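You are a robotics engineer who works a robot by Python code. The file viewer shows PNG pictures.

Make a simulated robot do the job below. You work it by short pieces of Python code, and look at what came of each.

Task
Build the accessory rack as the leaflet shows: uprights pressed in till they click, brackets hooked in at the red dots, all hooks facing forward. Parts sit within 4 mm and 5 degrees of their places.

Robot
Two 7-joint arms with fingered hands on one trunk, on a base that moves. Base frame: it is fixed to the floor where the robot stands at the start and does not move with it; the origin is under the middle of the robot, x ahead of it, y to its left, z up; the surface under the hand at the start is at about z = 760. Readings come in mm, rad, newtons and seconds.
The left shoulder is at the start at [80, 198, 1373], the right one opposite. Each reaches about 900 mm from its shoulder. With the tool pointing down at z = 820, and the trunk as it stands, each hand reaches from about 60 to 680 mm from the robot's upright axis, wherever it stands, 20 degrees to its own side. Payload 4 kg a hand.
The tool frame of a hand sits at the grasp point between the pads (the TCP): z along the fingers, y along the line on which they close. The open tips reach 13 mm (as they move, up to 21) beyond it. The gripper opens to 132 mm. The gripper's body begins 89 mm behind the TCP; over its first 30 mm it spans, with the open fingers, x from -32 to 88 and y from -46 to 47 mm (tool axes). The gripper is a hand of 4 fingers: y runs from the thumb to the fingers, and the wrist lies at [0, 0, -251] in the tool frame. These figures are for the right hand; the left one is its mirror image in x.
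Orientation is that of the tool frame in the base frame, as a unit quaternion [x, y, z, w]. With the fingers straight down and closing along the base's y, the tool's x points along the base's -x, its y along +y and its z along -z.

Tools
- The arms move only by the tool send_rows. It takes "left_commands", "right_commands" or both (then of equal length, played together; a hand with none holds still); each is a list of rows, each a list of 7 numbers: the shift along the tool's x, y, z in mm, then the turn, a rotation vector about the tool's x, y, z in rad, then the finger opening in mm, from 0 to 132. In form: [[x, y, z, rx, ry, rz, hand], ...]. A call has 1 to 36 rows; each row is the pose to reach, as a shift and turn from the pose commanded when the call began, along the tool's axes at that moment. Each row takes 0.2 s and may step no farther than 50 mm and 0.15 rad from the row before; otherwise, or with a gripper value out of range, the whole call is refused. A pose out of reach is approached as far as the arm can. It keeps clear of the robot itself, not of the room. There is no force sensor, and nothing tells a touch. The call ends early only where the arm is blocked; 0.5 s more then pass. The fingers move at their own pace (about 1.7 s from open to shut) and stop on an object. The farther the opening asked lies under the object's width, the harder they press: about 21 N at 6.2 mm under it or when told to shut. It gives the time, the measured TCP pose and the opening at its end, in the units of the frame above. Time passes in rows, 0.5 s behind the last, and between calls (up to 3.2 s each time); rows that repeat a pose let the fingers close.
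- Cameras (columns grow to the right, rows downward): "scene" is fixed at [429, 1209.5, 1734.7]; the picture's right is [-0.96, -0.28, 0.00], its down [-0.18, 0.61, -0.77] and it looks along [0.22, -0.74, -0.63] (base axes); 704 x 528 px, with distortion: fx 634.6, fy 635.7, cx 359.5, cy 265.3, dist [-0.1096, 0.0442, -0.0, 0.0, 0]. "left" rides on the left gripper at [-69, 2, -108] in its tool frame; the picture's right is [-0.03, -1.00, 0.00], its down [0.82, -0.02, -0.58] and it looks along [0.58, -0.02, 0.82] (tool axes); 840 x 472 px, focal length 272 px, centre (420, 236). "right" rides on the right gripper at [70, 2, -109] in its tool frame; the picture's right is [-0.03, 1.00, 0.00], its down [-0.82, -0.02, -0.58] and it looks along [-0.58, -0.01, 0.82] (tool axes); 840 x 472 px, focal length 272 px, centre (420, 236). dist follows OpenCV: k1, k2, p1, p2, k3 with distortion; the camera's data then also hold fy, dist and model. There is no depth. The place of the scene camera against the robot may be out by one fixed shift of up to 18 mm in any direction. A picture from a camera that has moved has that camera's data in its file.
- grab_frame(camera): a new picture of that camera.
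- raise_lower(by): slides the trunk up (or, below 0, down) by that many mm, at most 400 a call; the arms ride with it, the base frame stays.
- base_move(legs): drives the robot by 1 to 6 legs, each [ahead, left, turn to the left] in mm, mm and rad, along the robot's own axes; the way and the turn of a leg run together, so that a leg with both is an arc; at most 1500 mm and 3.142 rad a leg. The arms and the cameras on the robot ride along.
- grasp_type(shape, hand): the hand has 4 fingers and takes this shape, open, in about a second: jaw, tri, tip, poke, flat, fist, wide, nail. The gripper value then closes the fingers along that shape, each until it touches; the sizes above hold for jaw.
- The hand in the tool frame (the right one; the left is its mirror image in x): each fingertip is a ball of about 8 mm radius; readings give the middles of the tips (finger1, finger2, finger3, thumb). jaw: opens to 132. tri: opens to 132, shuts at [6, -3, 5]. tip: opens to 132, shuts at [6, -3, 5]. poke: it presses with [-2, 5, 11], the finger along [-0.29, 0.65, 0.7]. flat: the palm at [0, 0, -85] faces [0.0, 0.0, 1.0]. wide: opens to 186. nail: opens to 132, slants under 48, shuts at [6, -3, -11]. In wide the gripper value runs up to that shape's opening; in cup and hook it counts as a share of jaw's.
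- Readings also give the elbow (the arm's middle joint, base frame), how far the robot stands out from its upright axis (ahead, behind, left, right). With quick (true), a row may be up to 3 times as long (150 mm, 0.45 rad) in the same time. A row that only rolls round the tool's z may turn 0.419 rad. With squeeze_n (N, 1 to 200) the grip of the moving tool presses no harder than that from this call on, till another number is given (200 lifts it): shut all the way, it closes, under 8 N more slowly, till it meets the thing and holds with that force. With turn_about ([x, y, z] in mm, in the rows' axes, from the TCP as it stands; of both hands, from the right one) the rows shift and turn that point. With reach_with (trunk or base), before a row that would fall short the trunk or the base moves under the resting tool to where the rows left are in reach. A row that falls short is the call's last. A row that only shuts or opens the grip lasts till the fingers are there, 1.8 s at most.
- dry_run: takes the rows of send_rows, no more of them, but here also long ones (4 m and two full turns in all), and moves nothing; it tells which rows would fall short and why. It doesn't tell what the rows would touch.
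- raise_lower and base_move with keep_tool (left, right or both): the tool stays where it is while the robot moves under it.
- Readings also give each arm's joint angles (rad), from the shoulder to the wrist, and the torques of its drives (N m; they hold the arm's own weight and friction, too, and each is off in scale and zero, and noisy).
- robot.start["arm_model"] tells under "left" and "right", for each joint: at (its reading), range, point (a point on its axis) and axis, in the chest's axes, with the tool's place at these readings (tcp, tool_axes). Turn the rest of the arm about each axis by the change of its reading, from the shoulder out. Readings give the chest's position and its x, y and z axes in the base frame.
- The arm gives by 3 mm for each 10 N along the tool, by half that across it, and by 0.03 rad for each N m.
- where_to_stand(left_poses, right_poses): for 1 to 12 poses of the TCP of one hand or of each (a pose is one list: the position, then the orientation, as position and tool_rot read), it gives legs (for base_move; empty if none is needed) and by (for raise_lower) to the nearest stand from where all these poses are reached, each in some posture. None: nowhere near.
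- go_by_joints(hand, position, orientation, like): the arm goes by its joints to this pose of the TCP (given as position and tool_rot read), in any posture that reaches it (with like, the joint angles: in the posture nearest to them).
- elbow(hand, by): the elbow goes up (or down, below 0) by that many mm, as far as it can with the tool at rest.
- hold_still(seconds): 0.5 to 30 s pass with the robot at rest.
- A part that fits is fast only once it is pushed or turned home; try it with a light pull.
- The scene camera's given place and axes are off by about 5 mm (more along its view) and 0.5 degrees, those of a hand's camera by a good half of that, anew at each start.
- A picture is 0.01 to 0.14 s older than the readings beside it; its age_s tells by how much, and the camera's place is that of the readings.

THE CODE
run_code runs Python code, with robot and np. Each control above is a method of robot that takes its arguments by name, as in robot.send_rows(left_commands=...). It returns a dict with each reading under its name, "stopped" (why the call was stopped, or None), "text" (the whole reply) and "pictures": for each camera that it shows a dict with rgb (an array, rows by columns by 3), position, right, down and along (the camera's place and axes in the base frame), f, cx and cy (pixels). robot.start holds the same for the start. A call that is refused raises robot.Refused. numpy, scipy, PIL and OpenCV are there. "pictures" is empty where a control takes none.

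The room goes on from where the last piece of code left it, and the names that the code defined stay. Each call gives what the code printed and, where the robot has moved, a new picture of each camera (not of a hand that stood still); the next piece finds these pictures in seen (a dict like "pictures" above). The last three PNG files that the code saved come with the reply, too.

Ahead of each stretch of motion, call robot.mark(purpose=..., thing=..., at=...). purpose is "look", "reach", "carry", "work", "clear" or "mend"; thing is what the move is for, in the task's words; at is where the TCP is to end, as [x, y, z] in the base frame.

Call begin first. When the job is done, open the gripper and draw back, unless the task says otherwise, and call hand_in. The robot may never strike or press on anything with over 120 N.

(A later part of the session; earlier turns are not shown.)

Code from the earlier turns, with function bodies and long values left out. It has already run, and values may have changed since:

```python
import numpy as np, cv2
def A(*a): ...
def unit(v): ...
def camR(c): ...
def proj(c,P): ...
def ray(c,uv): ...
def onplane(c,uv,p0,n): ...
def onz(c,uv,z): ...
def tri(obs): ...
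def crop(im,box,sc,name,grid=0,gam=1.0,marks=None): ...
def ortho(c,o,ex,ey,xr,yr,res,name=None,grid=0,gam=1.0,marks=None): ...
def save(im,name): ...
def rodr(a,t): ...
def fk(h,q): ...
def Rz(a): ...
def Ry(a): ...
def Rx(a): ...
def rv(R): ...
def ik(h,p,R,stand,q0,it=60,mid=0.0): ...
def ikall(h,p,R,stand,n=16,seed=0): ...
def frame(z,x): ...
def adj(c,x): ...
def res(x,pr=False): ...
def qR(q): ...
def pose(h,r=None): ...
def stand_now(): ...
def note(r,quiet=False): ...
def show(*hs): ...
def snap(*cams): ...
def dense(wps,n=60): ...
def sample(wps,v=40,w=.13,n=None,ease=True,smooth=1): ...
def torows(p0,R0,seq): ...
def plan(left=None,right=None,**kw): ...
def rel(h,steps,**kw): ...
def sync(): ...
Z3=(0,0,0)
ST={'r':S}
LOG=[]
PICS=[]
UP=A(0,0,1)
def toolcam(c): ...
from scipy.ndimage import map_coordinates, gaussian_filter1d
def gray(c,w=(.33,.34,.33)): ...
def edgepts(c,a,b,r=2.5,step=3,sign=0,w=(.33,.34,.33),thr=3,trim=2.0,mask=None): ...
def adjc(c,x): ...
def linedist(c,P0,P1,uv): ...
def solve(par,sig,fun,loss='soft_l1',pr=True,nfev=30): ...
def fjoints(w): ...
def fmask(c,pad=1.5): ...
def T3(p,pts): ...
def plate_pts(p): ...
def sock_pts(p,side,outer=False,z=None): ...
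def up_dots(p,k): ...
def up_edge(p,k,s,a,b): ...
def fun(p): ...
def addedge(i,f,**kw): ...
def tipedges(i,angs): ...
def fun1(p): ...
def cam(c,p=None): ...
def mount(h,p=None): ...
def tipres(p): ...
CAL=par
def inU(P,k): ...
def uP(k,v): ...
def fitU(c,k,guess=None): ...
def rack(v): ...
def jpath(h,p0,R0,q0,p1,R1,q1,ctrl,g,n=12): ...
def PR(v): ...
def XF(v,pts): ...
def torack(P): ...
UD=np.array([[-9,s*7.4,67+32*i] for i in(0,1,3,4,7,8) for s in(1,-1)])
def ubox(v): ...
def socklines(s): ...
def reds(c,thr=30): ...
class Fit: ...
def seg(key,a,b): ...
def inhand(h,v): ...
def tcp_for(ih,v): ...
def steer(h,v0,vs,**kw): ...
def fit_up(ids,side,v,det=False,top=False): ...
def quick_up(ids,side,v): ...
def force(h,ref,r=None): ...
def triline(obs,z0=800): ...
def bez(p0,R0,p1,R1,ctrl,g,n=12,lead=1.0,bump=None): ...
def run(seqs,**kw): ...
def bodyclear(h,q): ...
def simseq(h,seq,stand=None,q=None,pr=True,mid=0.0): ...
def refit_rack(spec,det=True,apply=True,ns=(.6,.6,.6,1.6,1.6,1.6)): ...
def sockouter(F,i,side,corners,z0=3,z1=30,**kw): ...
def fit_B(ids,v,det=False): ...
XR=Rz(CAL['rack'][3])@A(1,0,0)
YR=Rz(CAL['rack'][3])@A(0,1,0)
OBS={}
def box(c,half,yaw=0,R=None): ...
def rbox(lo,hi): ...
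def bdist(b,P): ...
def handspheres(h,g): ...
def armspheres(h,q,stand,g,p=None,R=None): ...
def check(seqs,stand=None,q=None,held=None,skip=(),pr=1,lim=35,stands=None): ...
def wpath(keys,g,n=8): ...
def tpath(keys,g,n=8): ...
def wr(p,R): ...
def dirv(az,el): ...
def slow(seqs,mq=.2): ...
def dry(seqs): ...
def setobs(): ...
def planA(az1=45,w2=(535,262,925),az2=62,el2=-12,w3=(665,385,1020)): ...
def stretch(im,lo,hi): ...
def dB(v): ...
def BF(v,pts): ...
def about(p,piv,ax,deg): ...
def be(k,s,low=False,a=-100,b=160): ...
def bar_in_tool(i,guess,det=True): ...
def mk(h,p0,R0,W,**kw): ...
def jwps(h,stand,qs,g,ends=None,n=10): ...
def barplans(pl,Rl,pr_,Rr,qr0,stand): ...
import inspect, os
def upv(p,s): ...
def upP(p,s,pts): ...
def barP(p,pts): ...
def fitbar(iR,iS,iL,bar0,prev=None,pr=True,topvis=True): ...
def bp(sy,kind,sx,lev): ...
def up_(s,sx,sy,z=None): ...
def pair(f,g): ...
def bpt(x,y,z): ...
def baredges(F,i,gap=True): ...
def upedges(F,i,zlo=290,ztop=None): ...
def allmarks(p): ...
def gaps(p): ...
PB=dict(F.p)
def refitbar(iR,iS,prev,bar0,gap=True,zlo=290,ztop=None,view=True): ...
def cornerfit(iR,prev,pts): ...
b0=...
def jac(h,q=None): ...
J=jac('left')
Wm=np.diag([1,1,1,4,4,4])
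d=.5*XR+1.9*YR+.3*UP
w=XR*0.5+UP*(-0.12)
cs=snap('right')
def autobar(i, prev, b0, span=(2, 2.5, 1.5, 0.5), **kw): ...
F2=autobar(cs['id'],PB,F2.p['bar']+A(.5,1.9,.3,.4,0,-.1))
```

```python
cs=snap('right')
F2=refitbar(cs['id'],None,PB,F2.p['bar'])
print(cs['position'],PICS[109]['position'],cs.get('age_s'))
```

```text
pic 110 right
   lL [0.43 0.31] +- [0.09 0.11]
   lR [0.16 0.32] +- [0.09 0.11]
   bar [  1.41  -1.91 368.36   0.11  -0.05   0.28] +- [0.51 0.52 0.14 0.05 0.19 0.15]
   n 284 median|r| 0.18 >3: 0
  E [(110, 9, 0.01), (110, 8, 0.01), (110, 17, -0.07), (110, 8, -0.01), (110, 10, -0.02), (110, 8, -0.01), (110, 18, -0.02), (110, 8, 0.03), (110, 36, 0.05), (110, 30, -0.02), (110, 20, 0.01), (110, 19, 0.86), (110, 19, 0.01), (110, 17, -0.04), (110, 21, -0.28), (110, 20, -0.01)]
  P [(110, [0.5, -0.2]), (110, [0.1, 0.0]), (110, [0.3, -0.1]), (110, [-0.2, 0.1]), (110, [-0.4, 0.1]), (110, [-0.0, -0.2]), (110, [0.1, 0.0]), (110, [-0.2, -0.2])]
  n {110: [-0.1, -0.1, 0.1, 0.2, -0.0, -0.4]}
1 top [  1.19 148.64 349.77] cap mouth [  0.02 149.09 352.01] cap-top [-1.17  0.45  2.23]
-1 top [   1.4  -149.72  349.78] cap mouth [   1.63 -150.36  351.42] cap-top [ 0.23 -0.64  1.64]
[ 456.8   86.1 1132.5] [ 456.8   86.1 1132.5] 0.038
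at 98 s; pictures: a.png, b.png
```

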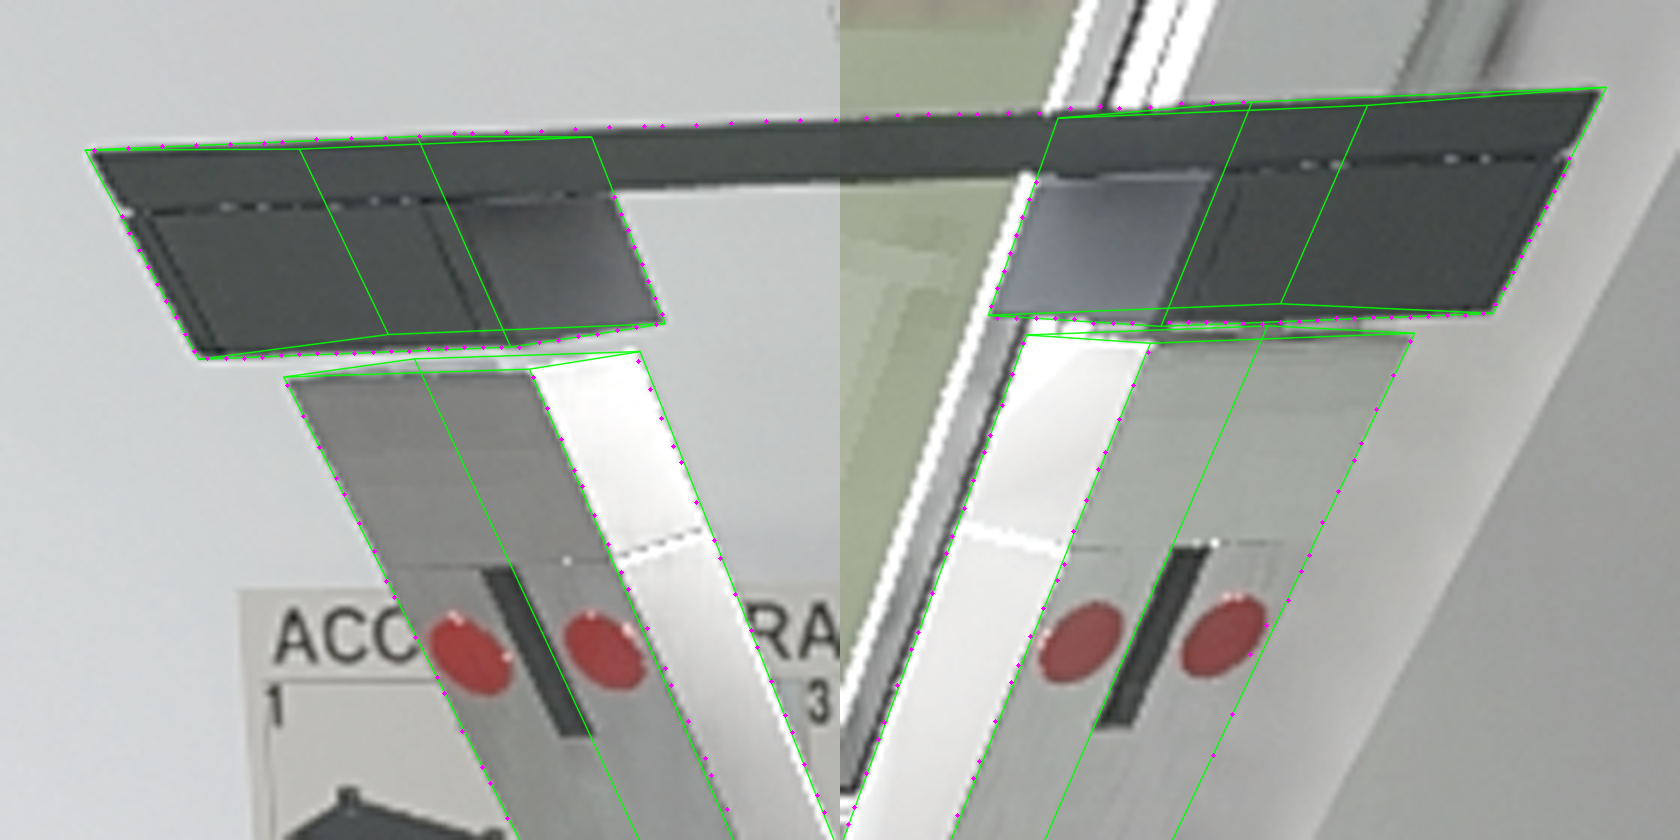

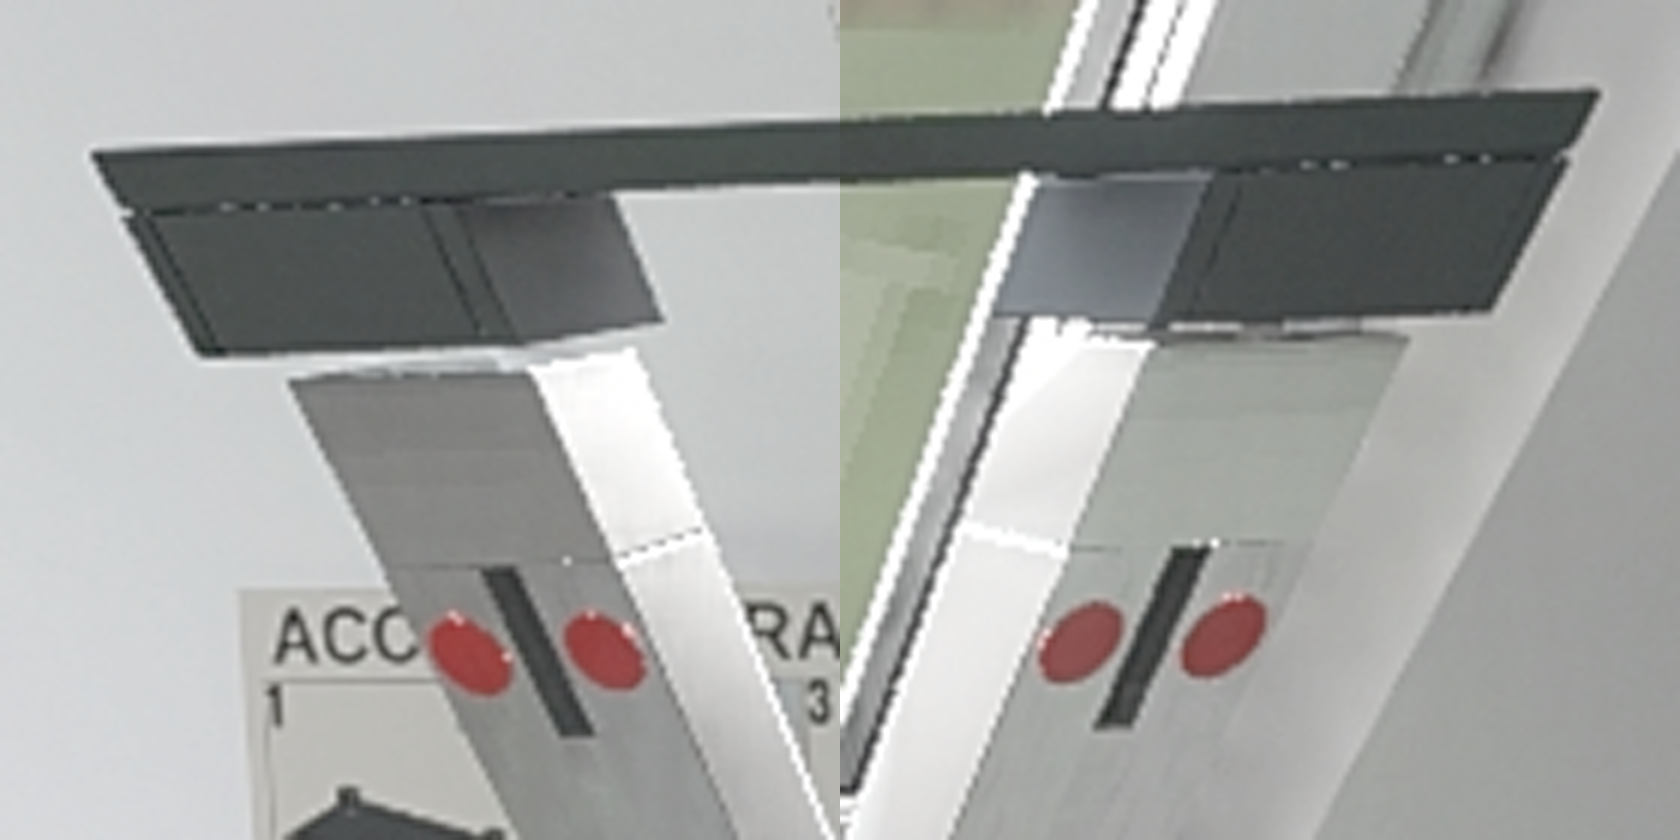

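```python
ref=ST['r']
d=.6*XR+.35*YR; w=UP*(-0.2)
rel('left',[(d-1.5*UP,w,0),(d-3.5*UP,w,0),(d-5*UP,w,0)])
print(force('left',ref))
cs=snap('right')
F2=autobar(cs['id'],PB,F2.p['bar']+A(.6,0,-3.5,0,0,-.1),span=(2,2,2.5,.9),ztop=340)
```

```text
left p [ 648.2   59.2 1135.1] err [ 0.1  -0.25 -1.34] rot deg [-0.34 -0.17 -0.12] w 21.5
[ 1.5 -0.4 -0.6  0.   0.   0.1]
pic 111 right
start [  2.03  -0.87 363.86   0.26  -0.38] -587
   lL [0.44 0.27] +- [0.1  0.11]
   lR [0.19 0.33] +- [0.1  0.11]
   bar [  1.99  -1.17 363.96   0.27   0.05  -0.22] +- [0.51 0.54 0.14 0.05 0.2  0.16]
   n 261 median|r| 0.22 >3: 1
  E [(111, 9, -0.01), (111, 7, -0.0), (111, 16, 0.08), (111, 8, -0.07), (111, 9, 0.1), (111, 8, -0.09), (111, 18, 0.07), (111, 9, -0.18), (111, 36, -0.02), (111, 29, 0.08), (111, 17, -0.19), (111, 15, 0.82), (111, 15, -0.03), (111, 16, 0.13), (111, 17, -0.41), (111, 16, -0.17)]
  P [(111, [0.6, -0.1]), (111, [-0.0, -0.0]), (111, [-0.1, 0.2]), (111, [0.0, -0.1]), (111, [0.0, -0.2]), (111, [-0.5, -0.2]), (111, [0.5, 0.2]), (111, [-0.2, 0.1])]
  n {111: [-0.2, -0.1, 0.0, 0.3, -0.4, -0.2]}
1 top [  0.97 148.54 349.77] cap mouth [  1.86 149.88 348.02] cap-top [ 0.88  1.34 -1.75]
-1 top [   1.49 -149.91  349.78] cap mouth [   0.87 -149.57  346.61] cap-top [-0.61  0.34 -3.18]
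at 99 s; pictures: scene, left, a.png, b.png
```

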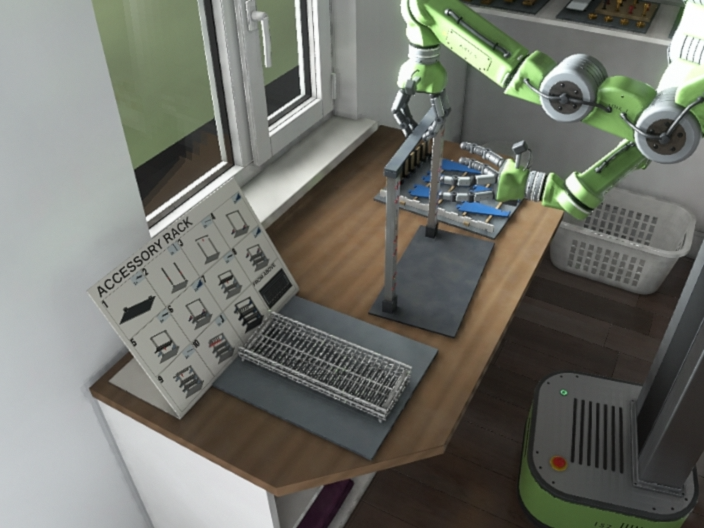

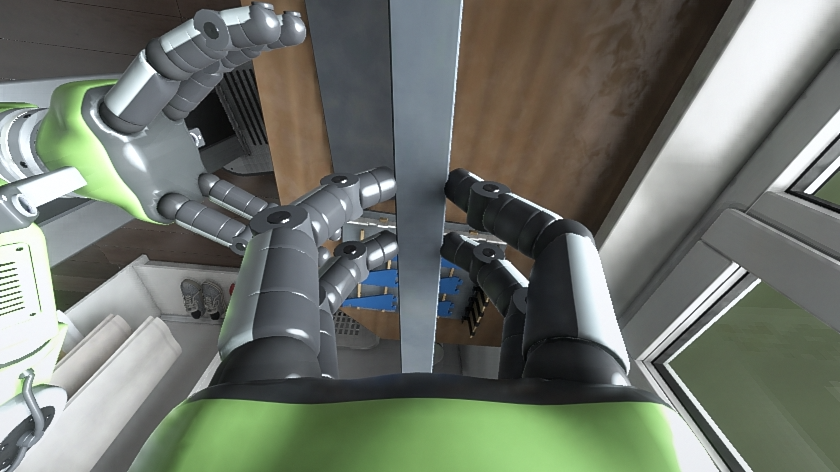

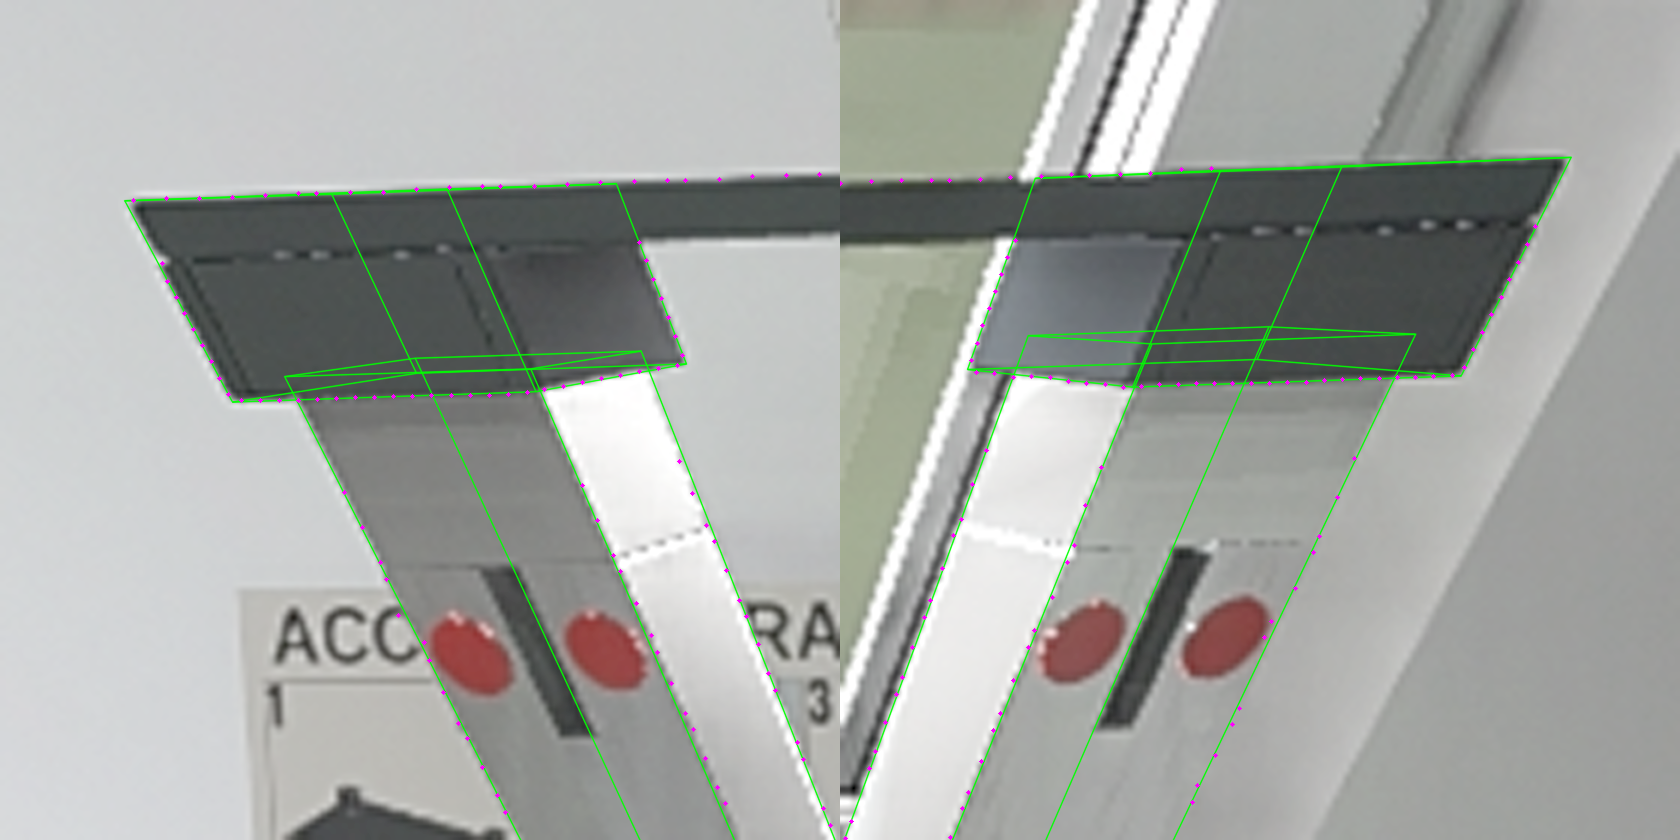

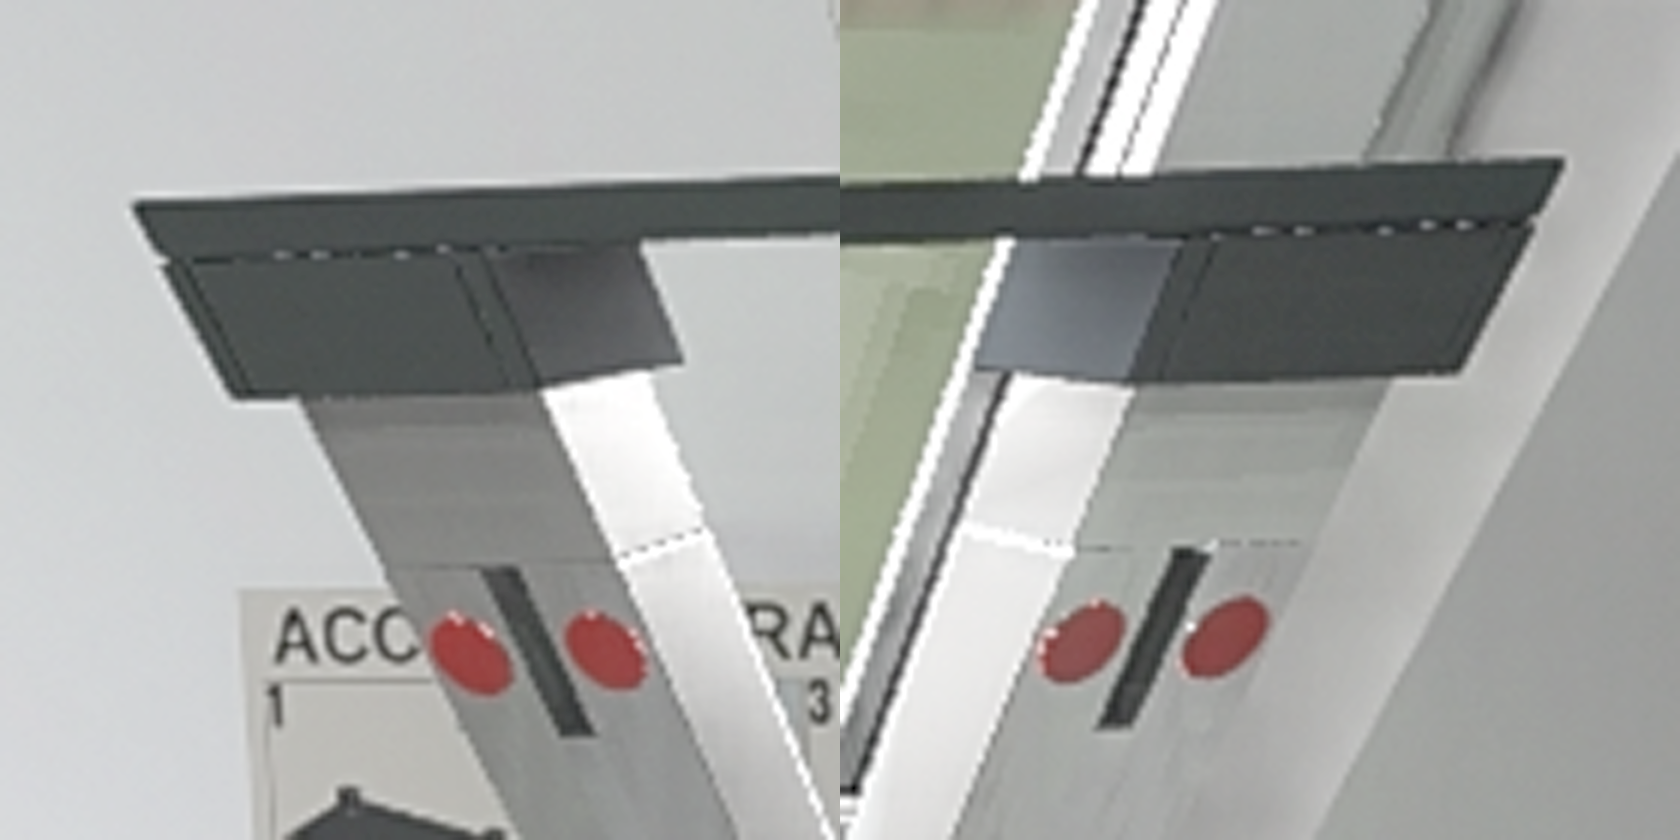

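```python
robot.mark(purpose='work',thing='top bar',at=[648,58,1125])
d=-.5*YR; w=XR*(-.2)+UP*.1
rel('left',[(d-3.5*UP,w,0),(d-7*UP,w,0),(d-9.5*UP,w,0),(d-11*UP,w,0)])
print(force('left',ref))
cs=snap('right','left')[0]
F2=autobar(cs['id'],PB,F2.p['bar']+A(0,-.4,-8,-.2,0,.1),span=(1.5,1.5,3,.9),ztop=333)
```

```text
left p [ 648.6   57.7 1124.3] err [ 0.56 -1.25 -1.14] rot deg [-0.14 -0.19 -0.22] w 21.5
[ 2.6  0.5 -3.  -0.   0.2  0.1]
pic 112 right
pic 113 left
start [  2.09  -1.72 354.4   -0.06   0.09] -607
   lL [0.44 0.26] +- [0.1  0.11]
   lR [0.21 0.36] +- [0.1  0.11]
   bar [  2.11  -1.57 354.52  -0.02   0.3   -0.01] +- [0.51 0.53 0.13 0.05 0.2  0.16]
   n 286 median|r| 0.19 >3: 0
  E [(112, 8, -0.01), (112, 6, -0.02), (112, 16, 0.08), (112, 8, -0.01), (112, 9, -0.02), (112, 6, -0.01), (112, 17, 0.05), (112, 8, -0.17), (112, 36, -0.06), (112, 24, 0.09), (112, 23, -0.07), (112, 21, 0.98), (112, 21, 0.1), (112, 21, 0.12), (112, 24, -0.52), (112, 22, -0.05)]
  P [(112, [0.3, -0.2]), (112, [0.1, -0.1]), (112, [0.1, 0.2]), (112, [0.1, -0.1]), (112, [-0.0, -0.1]), (112, [-0.1, -0.1]), (112, [-0.1, -0.0]), (112, [0.0, 0.3])]
  n {112: [-0.1, -0.0, 0.1, -0.2, -0.5, -0.4]}
1 top [  0.94 148.54 349.78] cap mouth [  1.36 149.4  337.82] cap-top [  0.42   0.85 -11.96]
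-1 top [   1.68 -150.01  349.78] cap mouth [   1.48 -150.06  337.93] cap-top [ -0.2   -0.05 -11.85]
at 100 s; pictures: scene, left, a.png, b.png
```

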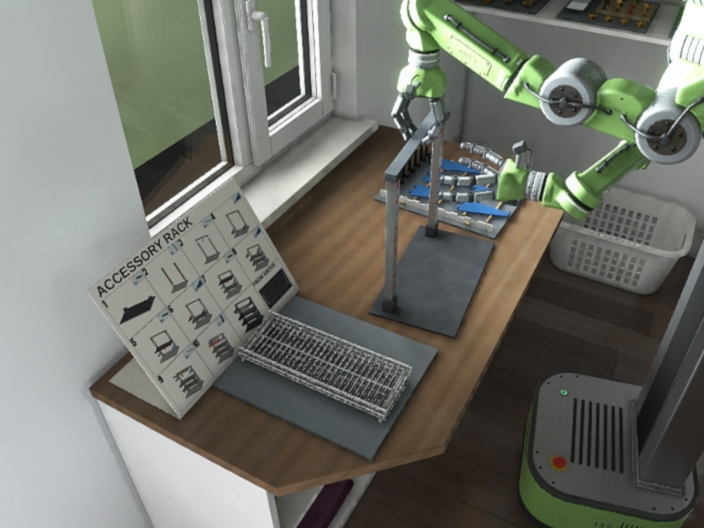

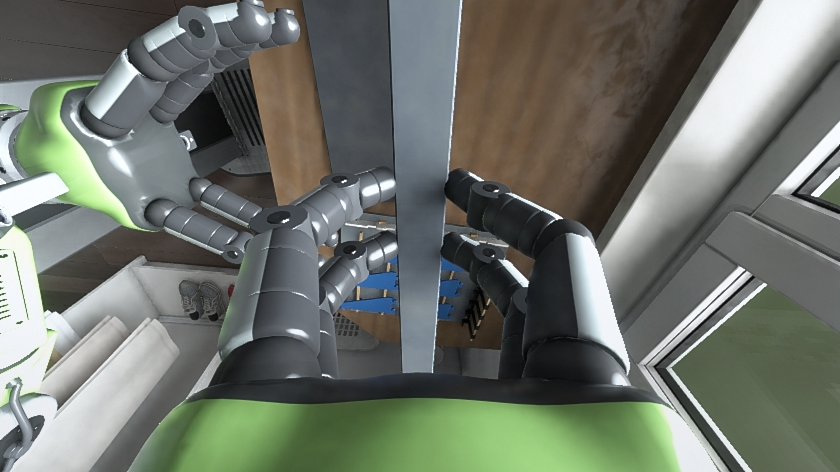

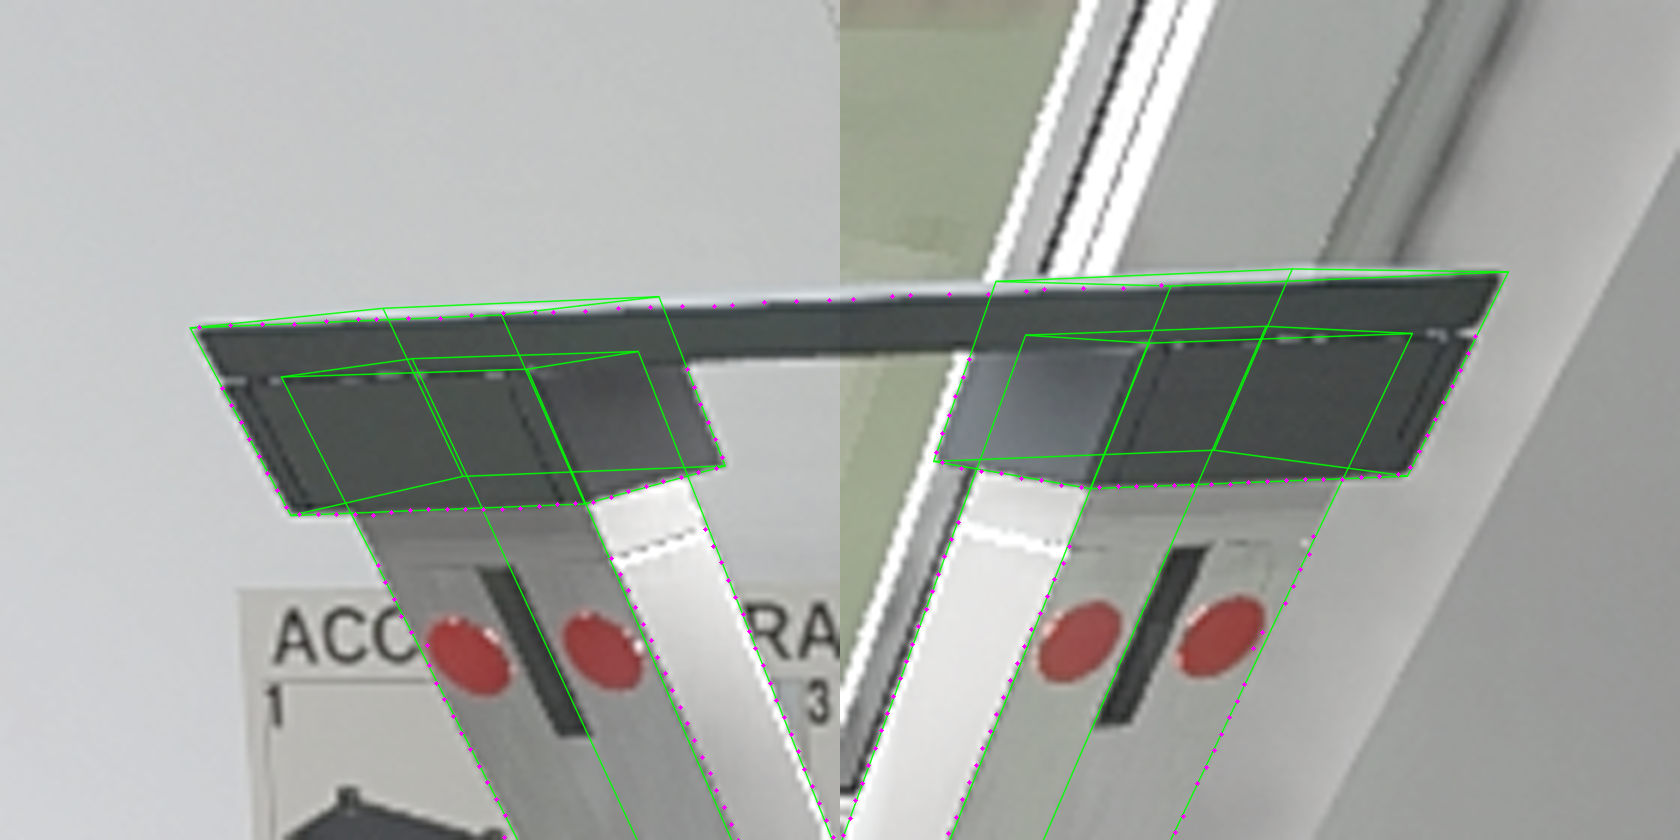

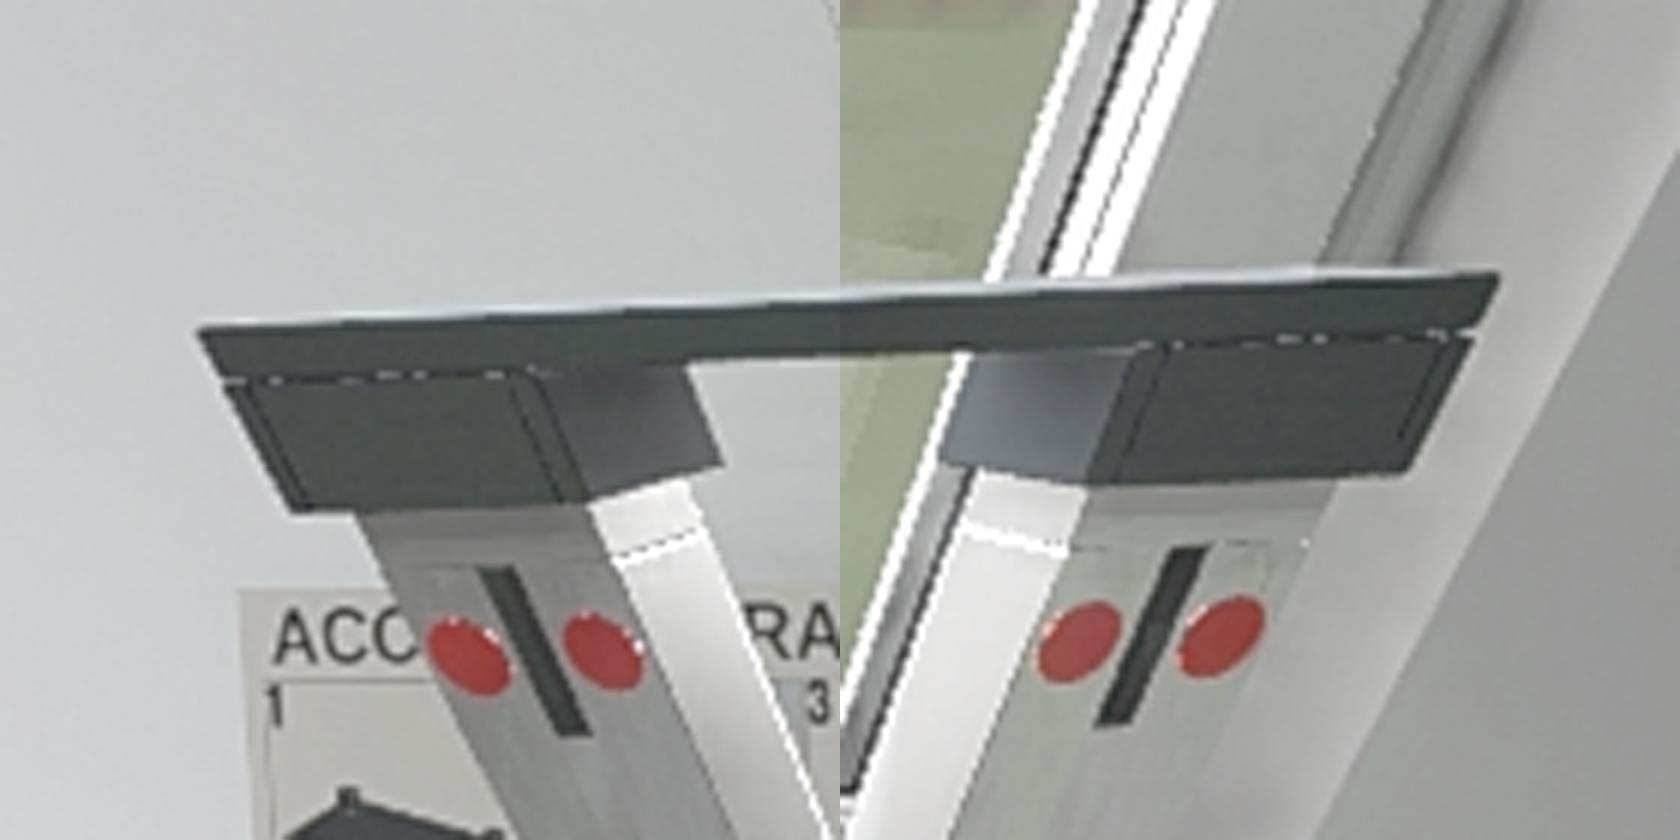

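```python
rel('left',[(-1.5*UP,Z3,0),(-2*UP,Z3,0)]); print(force('left',ref))
cs=snap('right'); F3=refitbar(cs['id'],None,PB,F2.p['bar'],ztop=333)
rel('left',[(3*UP,Z3,0),(5.5*UP,Z3,0)]); print(force('left',ref))
cs=snap('right','left')[0]; F4=autobar(cs['id'],PB,F2.p['bar']+A(0,0,1,0,0,0),span=(1,1,2,.5),ztop=333)
```

```text
left p [ 648.3   57.7 1123.8] err [ 0.26 -1.25  0.36] rot deg [-0.15 -0.35 -0.22] w 21.9
[ 3.1  0.8 -7.  -0.1  0.3  0.1]
pic 114 right
   lL [0.5  0.28] +- [0.1  0.12]
   lR [0.11 0.36] +- [0.1  0.11]
   bar [  2.72  -1.35 354.34  -0.03   0.51  -0.05] +- [0.51 0.54 0.14 0.05 0.2  0.16]
   n 285 median|r| 0.22 >3: 0
  E [(114, 8, -0.0), (114, 6, 0.01), (114, 16, 0.07), (114, 8, -0.01), (114, 9, 0.01), (114, 7, -0.06), (114, 17, 0.05), (114, 8, -0.2), (114, 36, -0.02), (114, 24, 0.06), (114, 22, -0.17), (114, 22, 0.76), (114, 20, -0.18), (114, 20, 0.16), (114, 24, -0.42), (114, 22, 0.1)]
  P [(114, [-0.1, 0.1]), (114, [0.4, -0.6]), (114, [-0.2, 0.3]), (114, [-0.1, -0.1]), (114, [-0.3, -0.0]), (114, [0.2, -0.0]), (114, [0.1, 0.1]), (114, [0.2, -0.0])]
  n {114: [0.0, 0.0, -0.4, 0.5, -0.6, -0.4]}
1 top [  1.01 148.17 349.77] cap mouth [  2.03 149.62 337.62] cap-top [  1.02   1.44 -12.15]
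-1 top [   1.67 -149.41  349.78] cap mouth [   1.9  -149.84  337.77] cap-top [  0.23  -0.43 -12.01]
left p [ 646.9   58.1 1125.3] err [-1.14 -0.85 -3.64] rot deg [ 0.02 -0.2  -0.22] w 21.9
[-2.   2.1  0.4 -0.  -0.1  0.1]
pic 115 right
pic 116 left
start [  1.68  -0.65 356.38  -0.51  -0.8 ] -625
   lL [0.46 0.3 ] +- [0.1  0.12]
   lR [0.19 0.25] +- [0.1  0.11]
   bar [  2.04  -0.46 355.64  -0.46   0.33  -0.62] +- [0.52 0.58 0.15 0.05 0.2  0.18]
   n 293 median|r| 0.33 >3: 3
  E [(115, 8, 0.18), (115, 6, -0.18), (115, 16, 0.2), (115, 8, 0.01), (115, 9, -0.21), (115, 6, 0.73), (115, 18, 0.01), (115, 8, 0.05), (115, 36, -0.13), (115, 27, -0.03), (115, 23, -0.2), (115, 22, 0.75), (115, 21, -0.09), (115, 23, 0.17), (115, 24, -0.41), (115, 22, -1.47)]
  P [(115, [0.4, -0.3]), (115, [-0.0, 0.0]), (115, [0.0, 0.0]), (115, [-0.2, 0.3]), (115, [-0.2, -0.3]), (115, [-0.1, -0.2]), (115, [-0.2, 0.3]), (115, [-0.2, -0.0])]
  n {115: [-0.4, 0.3, 0.8, 1.1, 0.4, -0.4]}
1 top [  1.13 148.45 349.77] cap mouth [  2.88 150.37 337.79] cap-top [  1.75   1.91 -11.99]
-1 top [   0.99 -149.91  349.78] cap mouth [  -0.21 -149.07  340.2 ] cap-top [-1.2   0.84 -9.59]
at 102 s; pictures: scene, a.png, b.png
```

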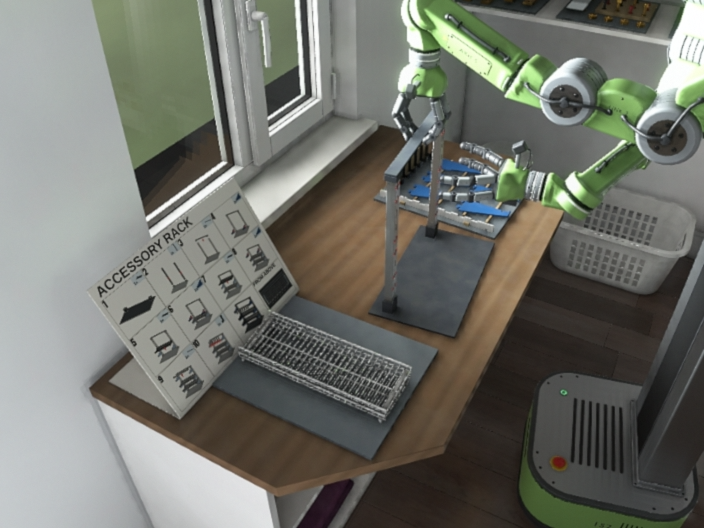

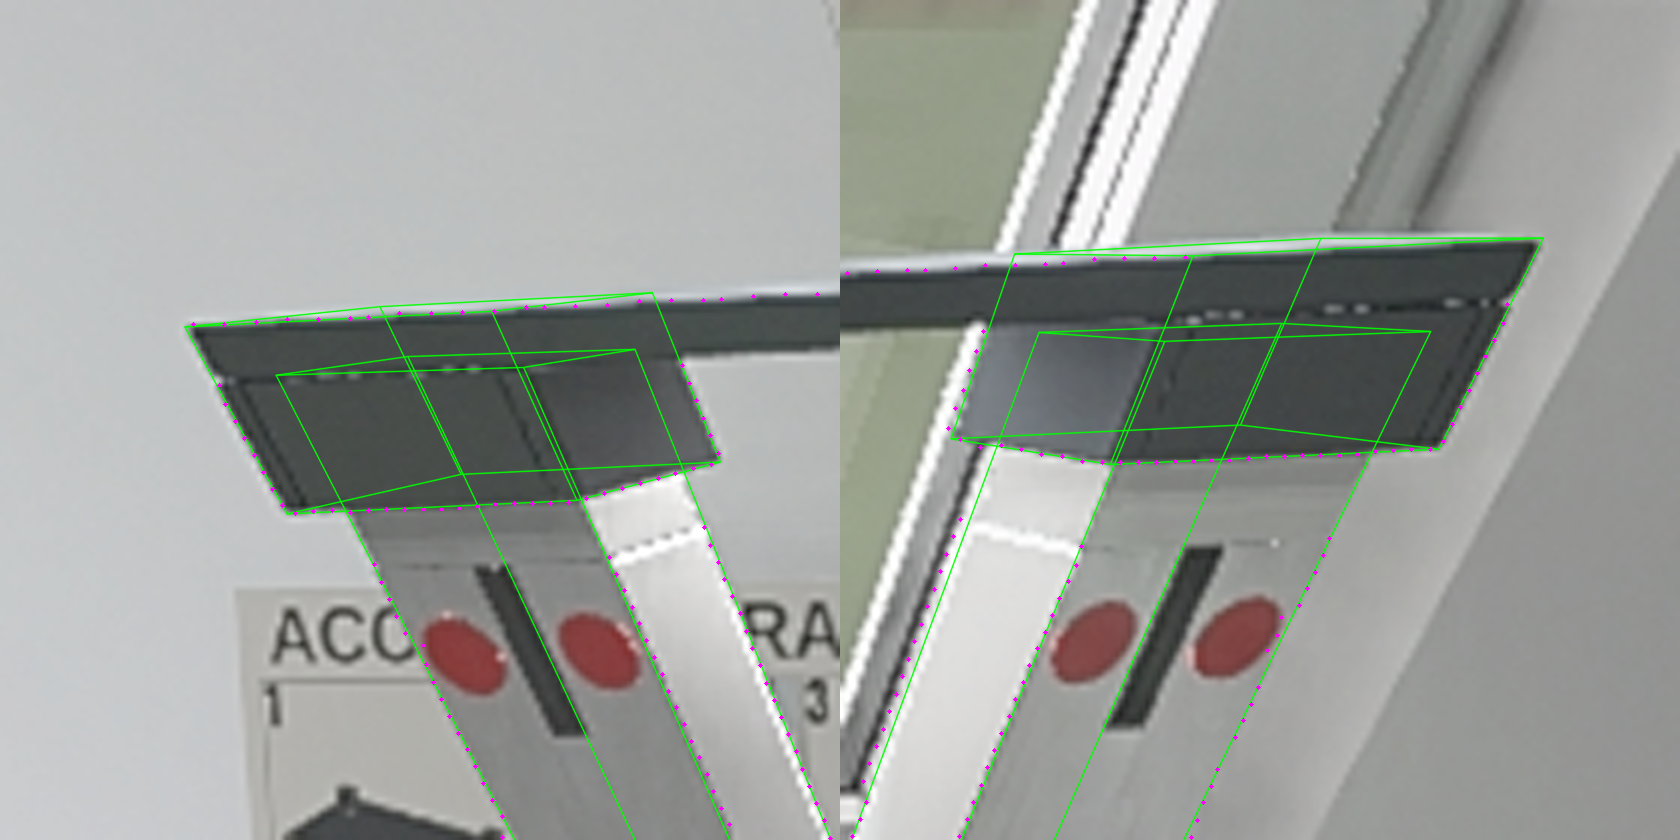

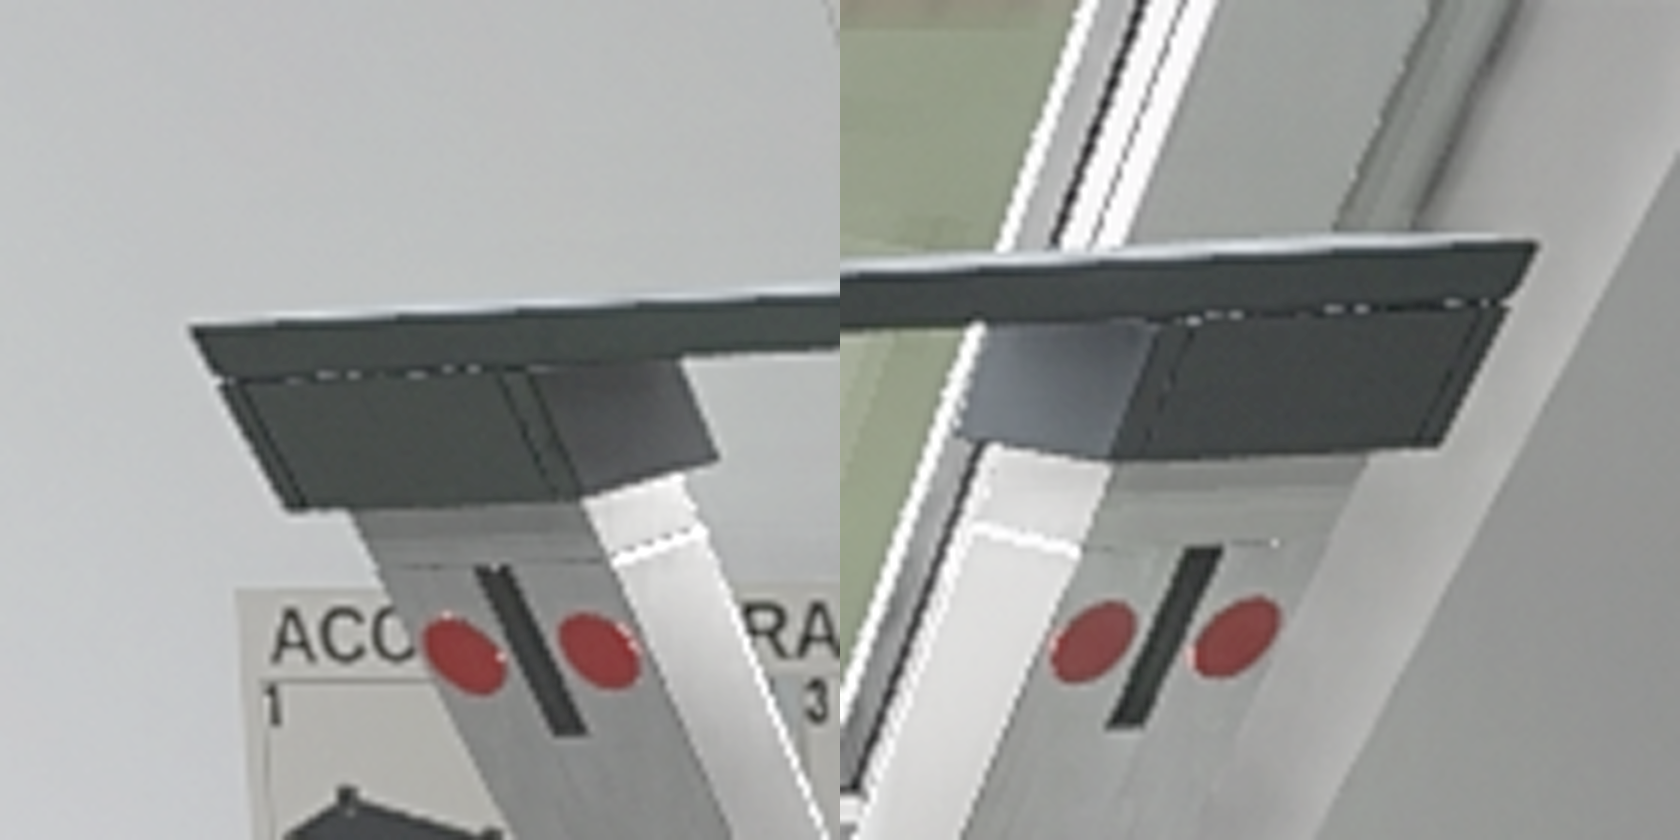

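```python
print([f for f in os.listdir('.') if f.endswith('.png')])
print(OBS['leaflet'])
lc=OBS['leaflet'][0]
res=[]
for c in PICS:
    if c['name']=='scene': continue
    cc=cam(c['id']); d=(lc-cc['position']); 
    if d@cc['along']>50:
        uv=proj(cc,lc)
        if 0<uv[0]<840 and 0<uv[1]<380: res.append((round(d@cc['along']),c['id'],uv.round()))
print(sorted(res,key=lambda x:x[0])[:20])
```

```text
['a.png', 'c.png', 'b.png']
(array([994.24, 390.05, 892.05]), array([212., 152.,   4.]), array([[-0.2 ,  0.49, -0.85],
       [-0.98, -0.1 ,  0.17],
       [ 0.  ,  0.87,  0.5 ]]))
[(380, 61, array([269.,  95.])), (381, 29, array([56., 91.])), (382, 23, array([58., 90.])), (382, 26, array([58., 90.])), (383, 58, array([270.,  97.])), (394, 55, array([274., 114.])), (395, 20, array([ 70., 109.])), (401, 17, array([ 74., 118.])), (402, 52, array([277., 121.])), (408, 14, array([ 78., 129.])), (411, 49, array([280., 132.])), (555, 114, array([247., 195.])), (555, 115, array([247., 196.])), (556, 105, array([247., 195.])), (556, 108, array([248., 195.])), (556, 109, array([248., 195.])), (556, 110, array([248., 195.])), (556, 111, array([248., 195.])), (556, 112, array([247., 195.])), (680, 68, array([331., 312.]))]
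at 102 s; pictures: none, as the robot has not moved
```

```python
b=OBS['leaflet']; ex=b[2][:,0]; ey=b[2][:,1]
ims=[ortho(cam(i),b[0],ex,ey,(-215,215),(-155,155),3.5) for i in (61,29,23,58,55,105,109,110,112)]
save(ims[0],'a.png'); save(ims[1],'b.png'); save(ims[7],'c.png')
```

```text
at 102 s; pictures: a.png, b.png, c.png
```

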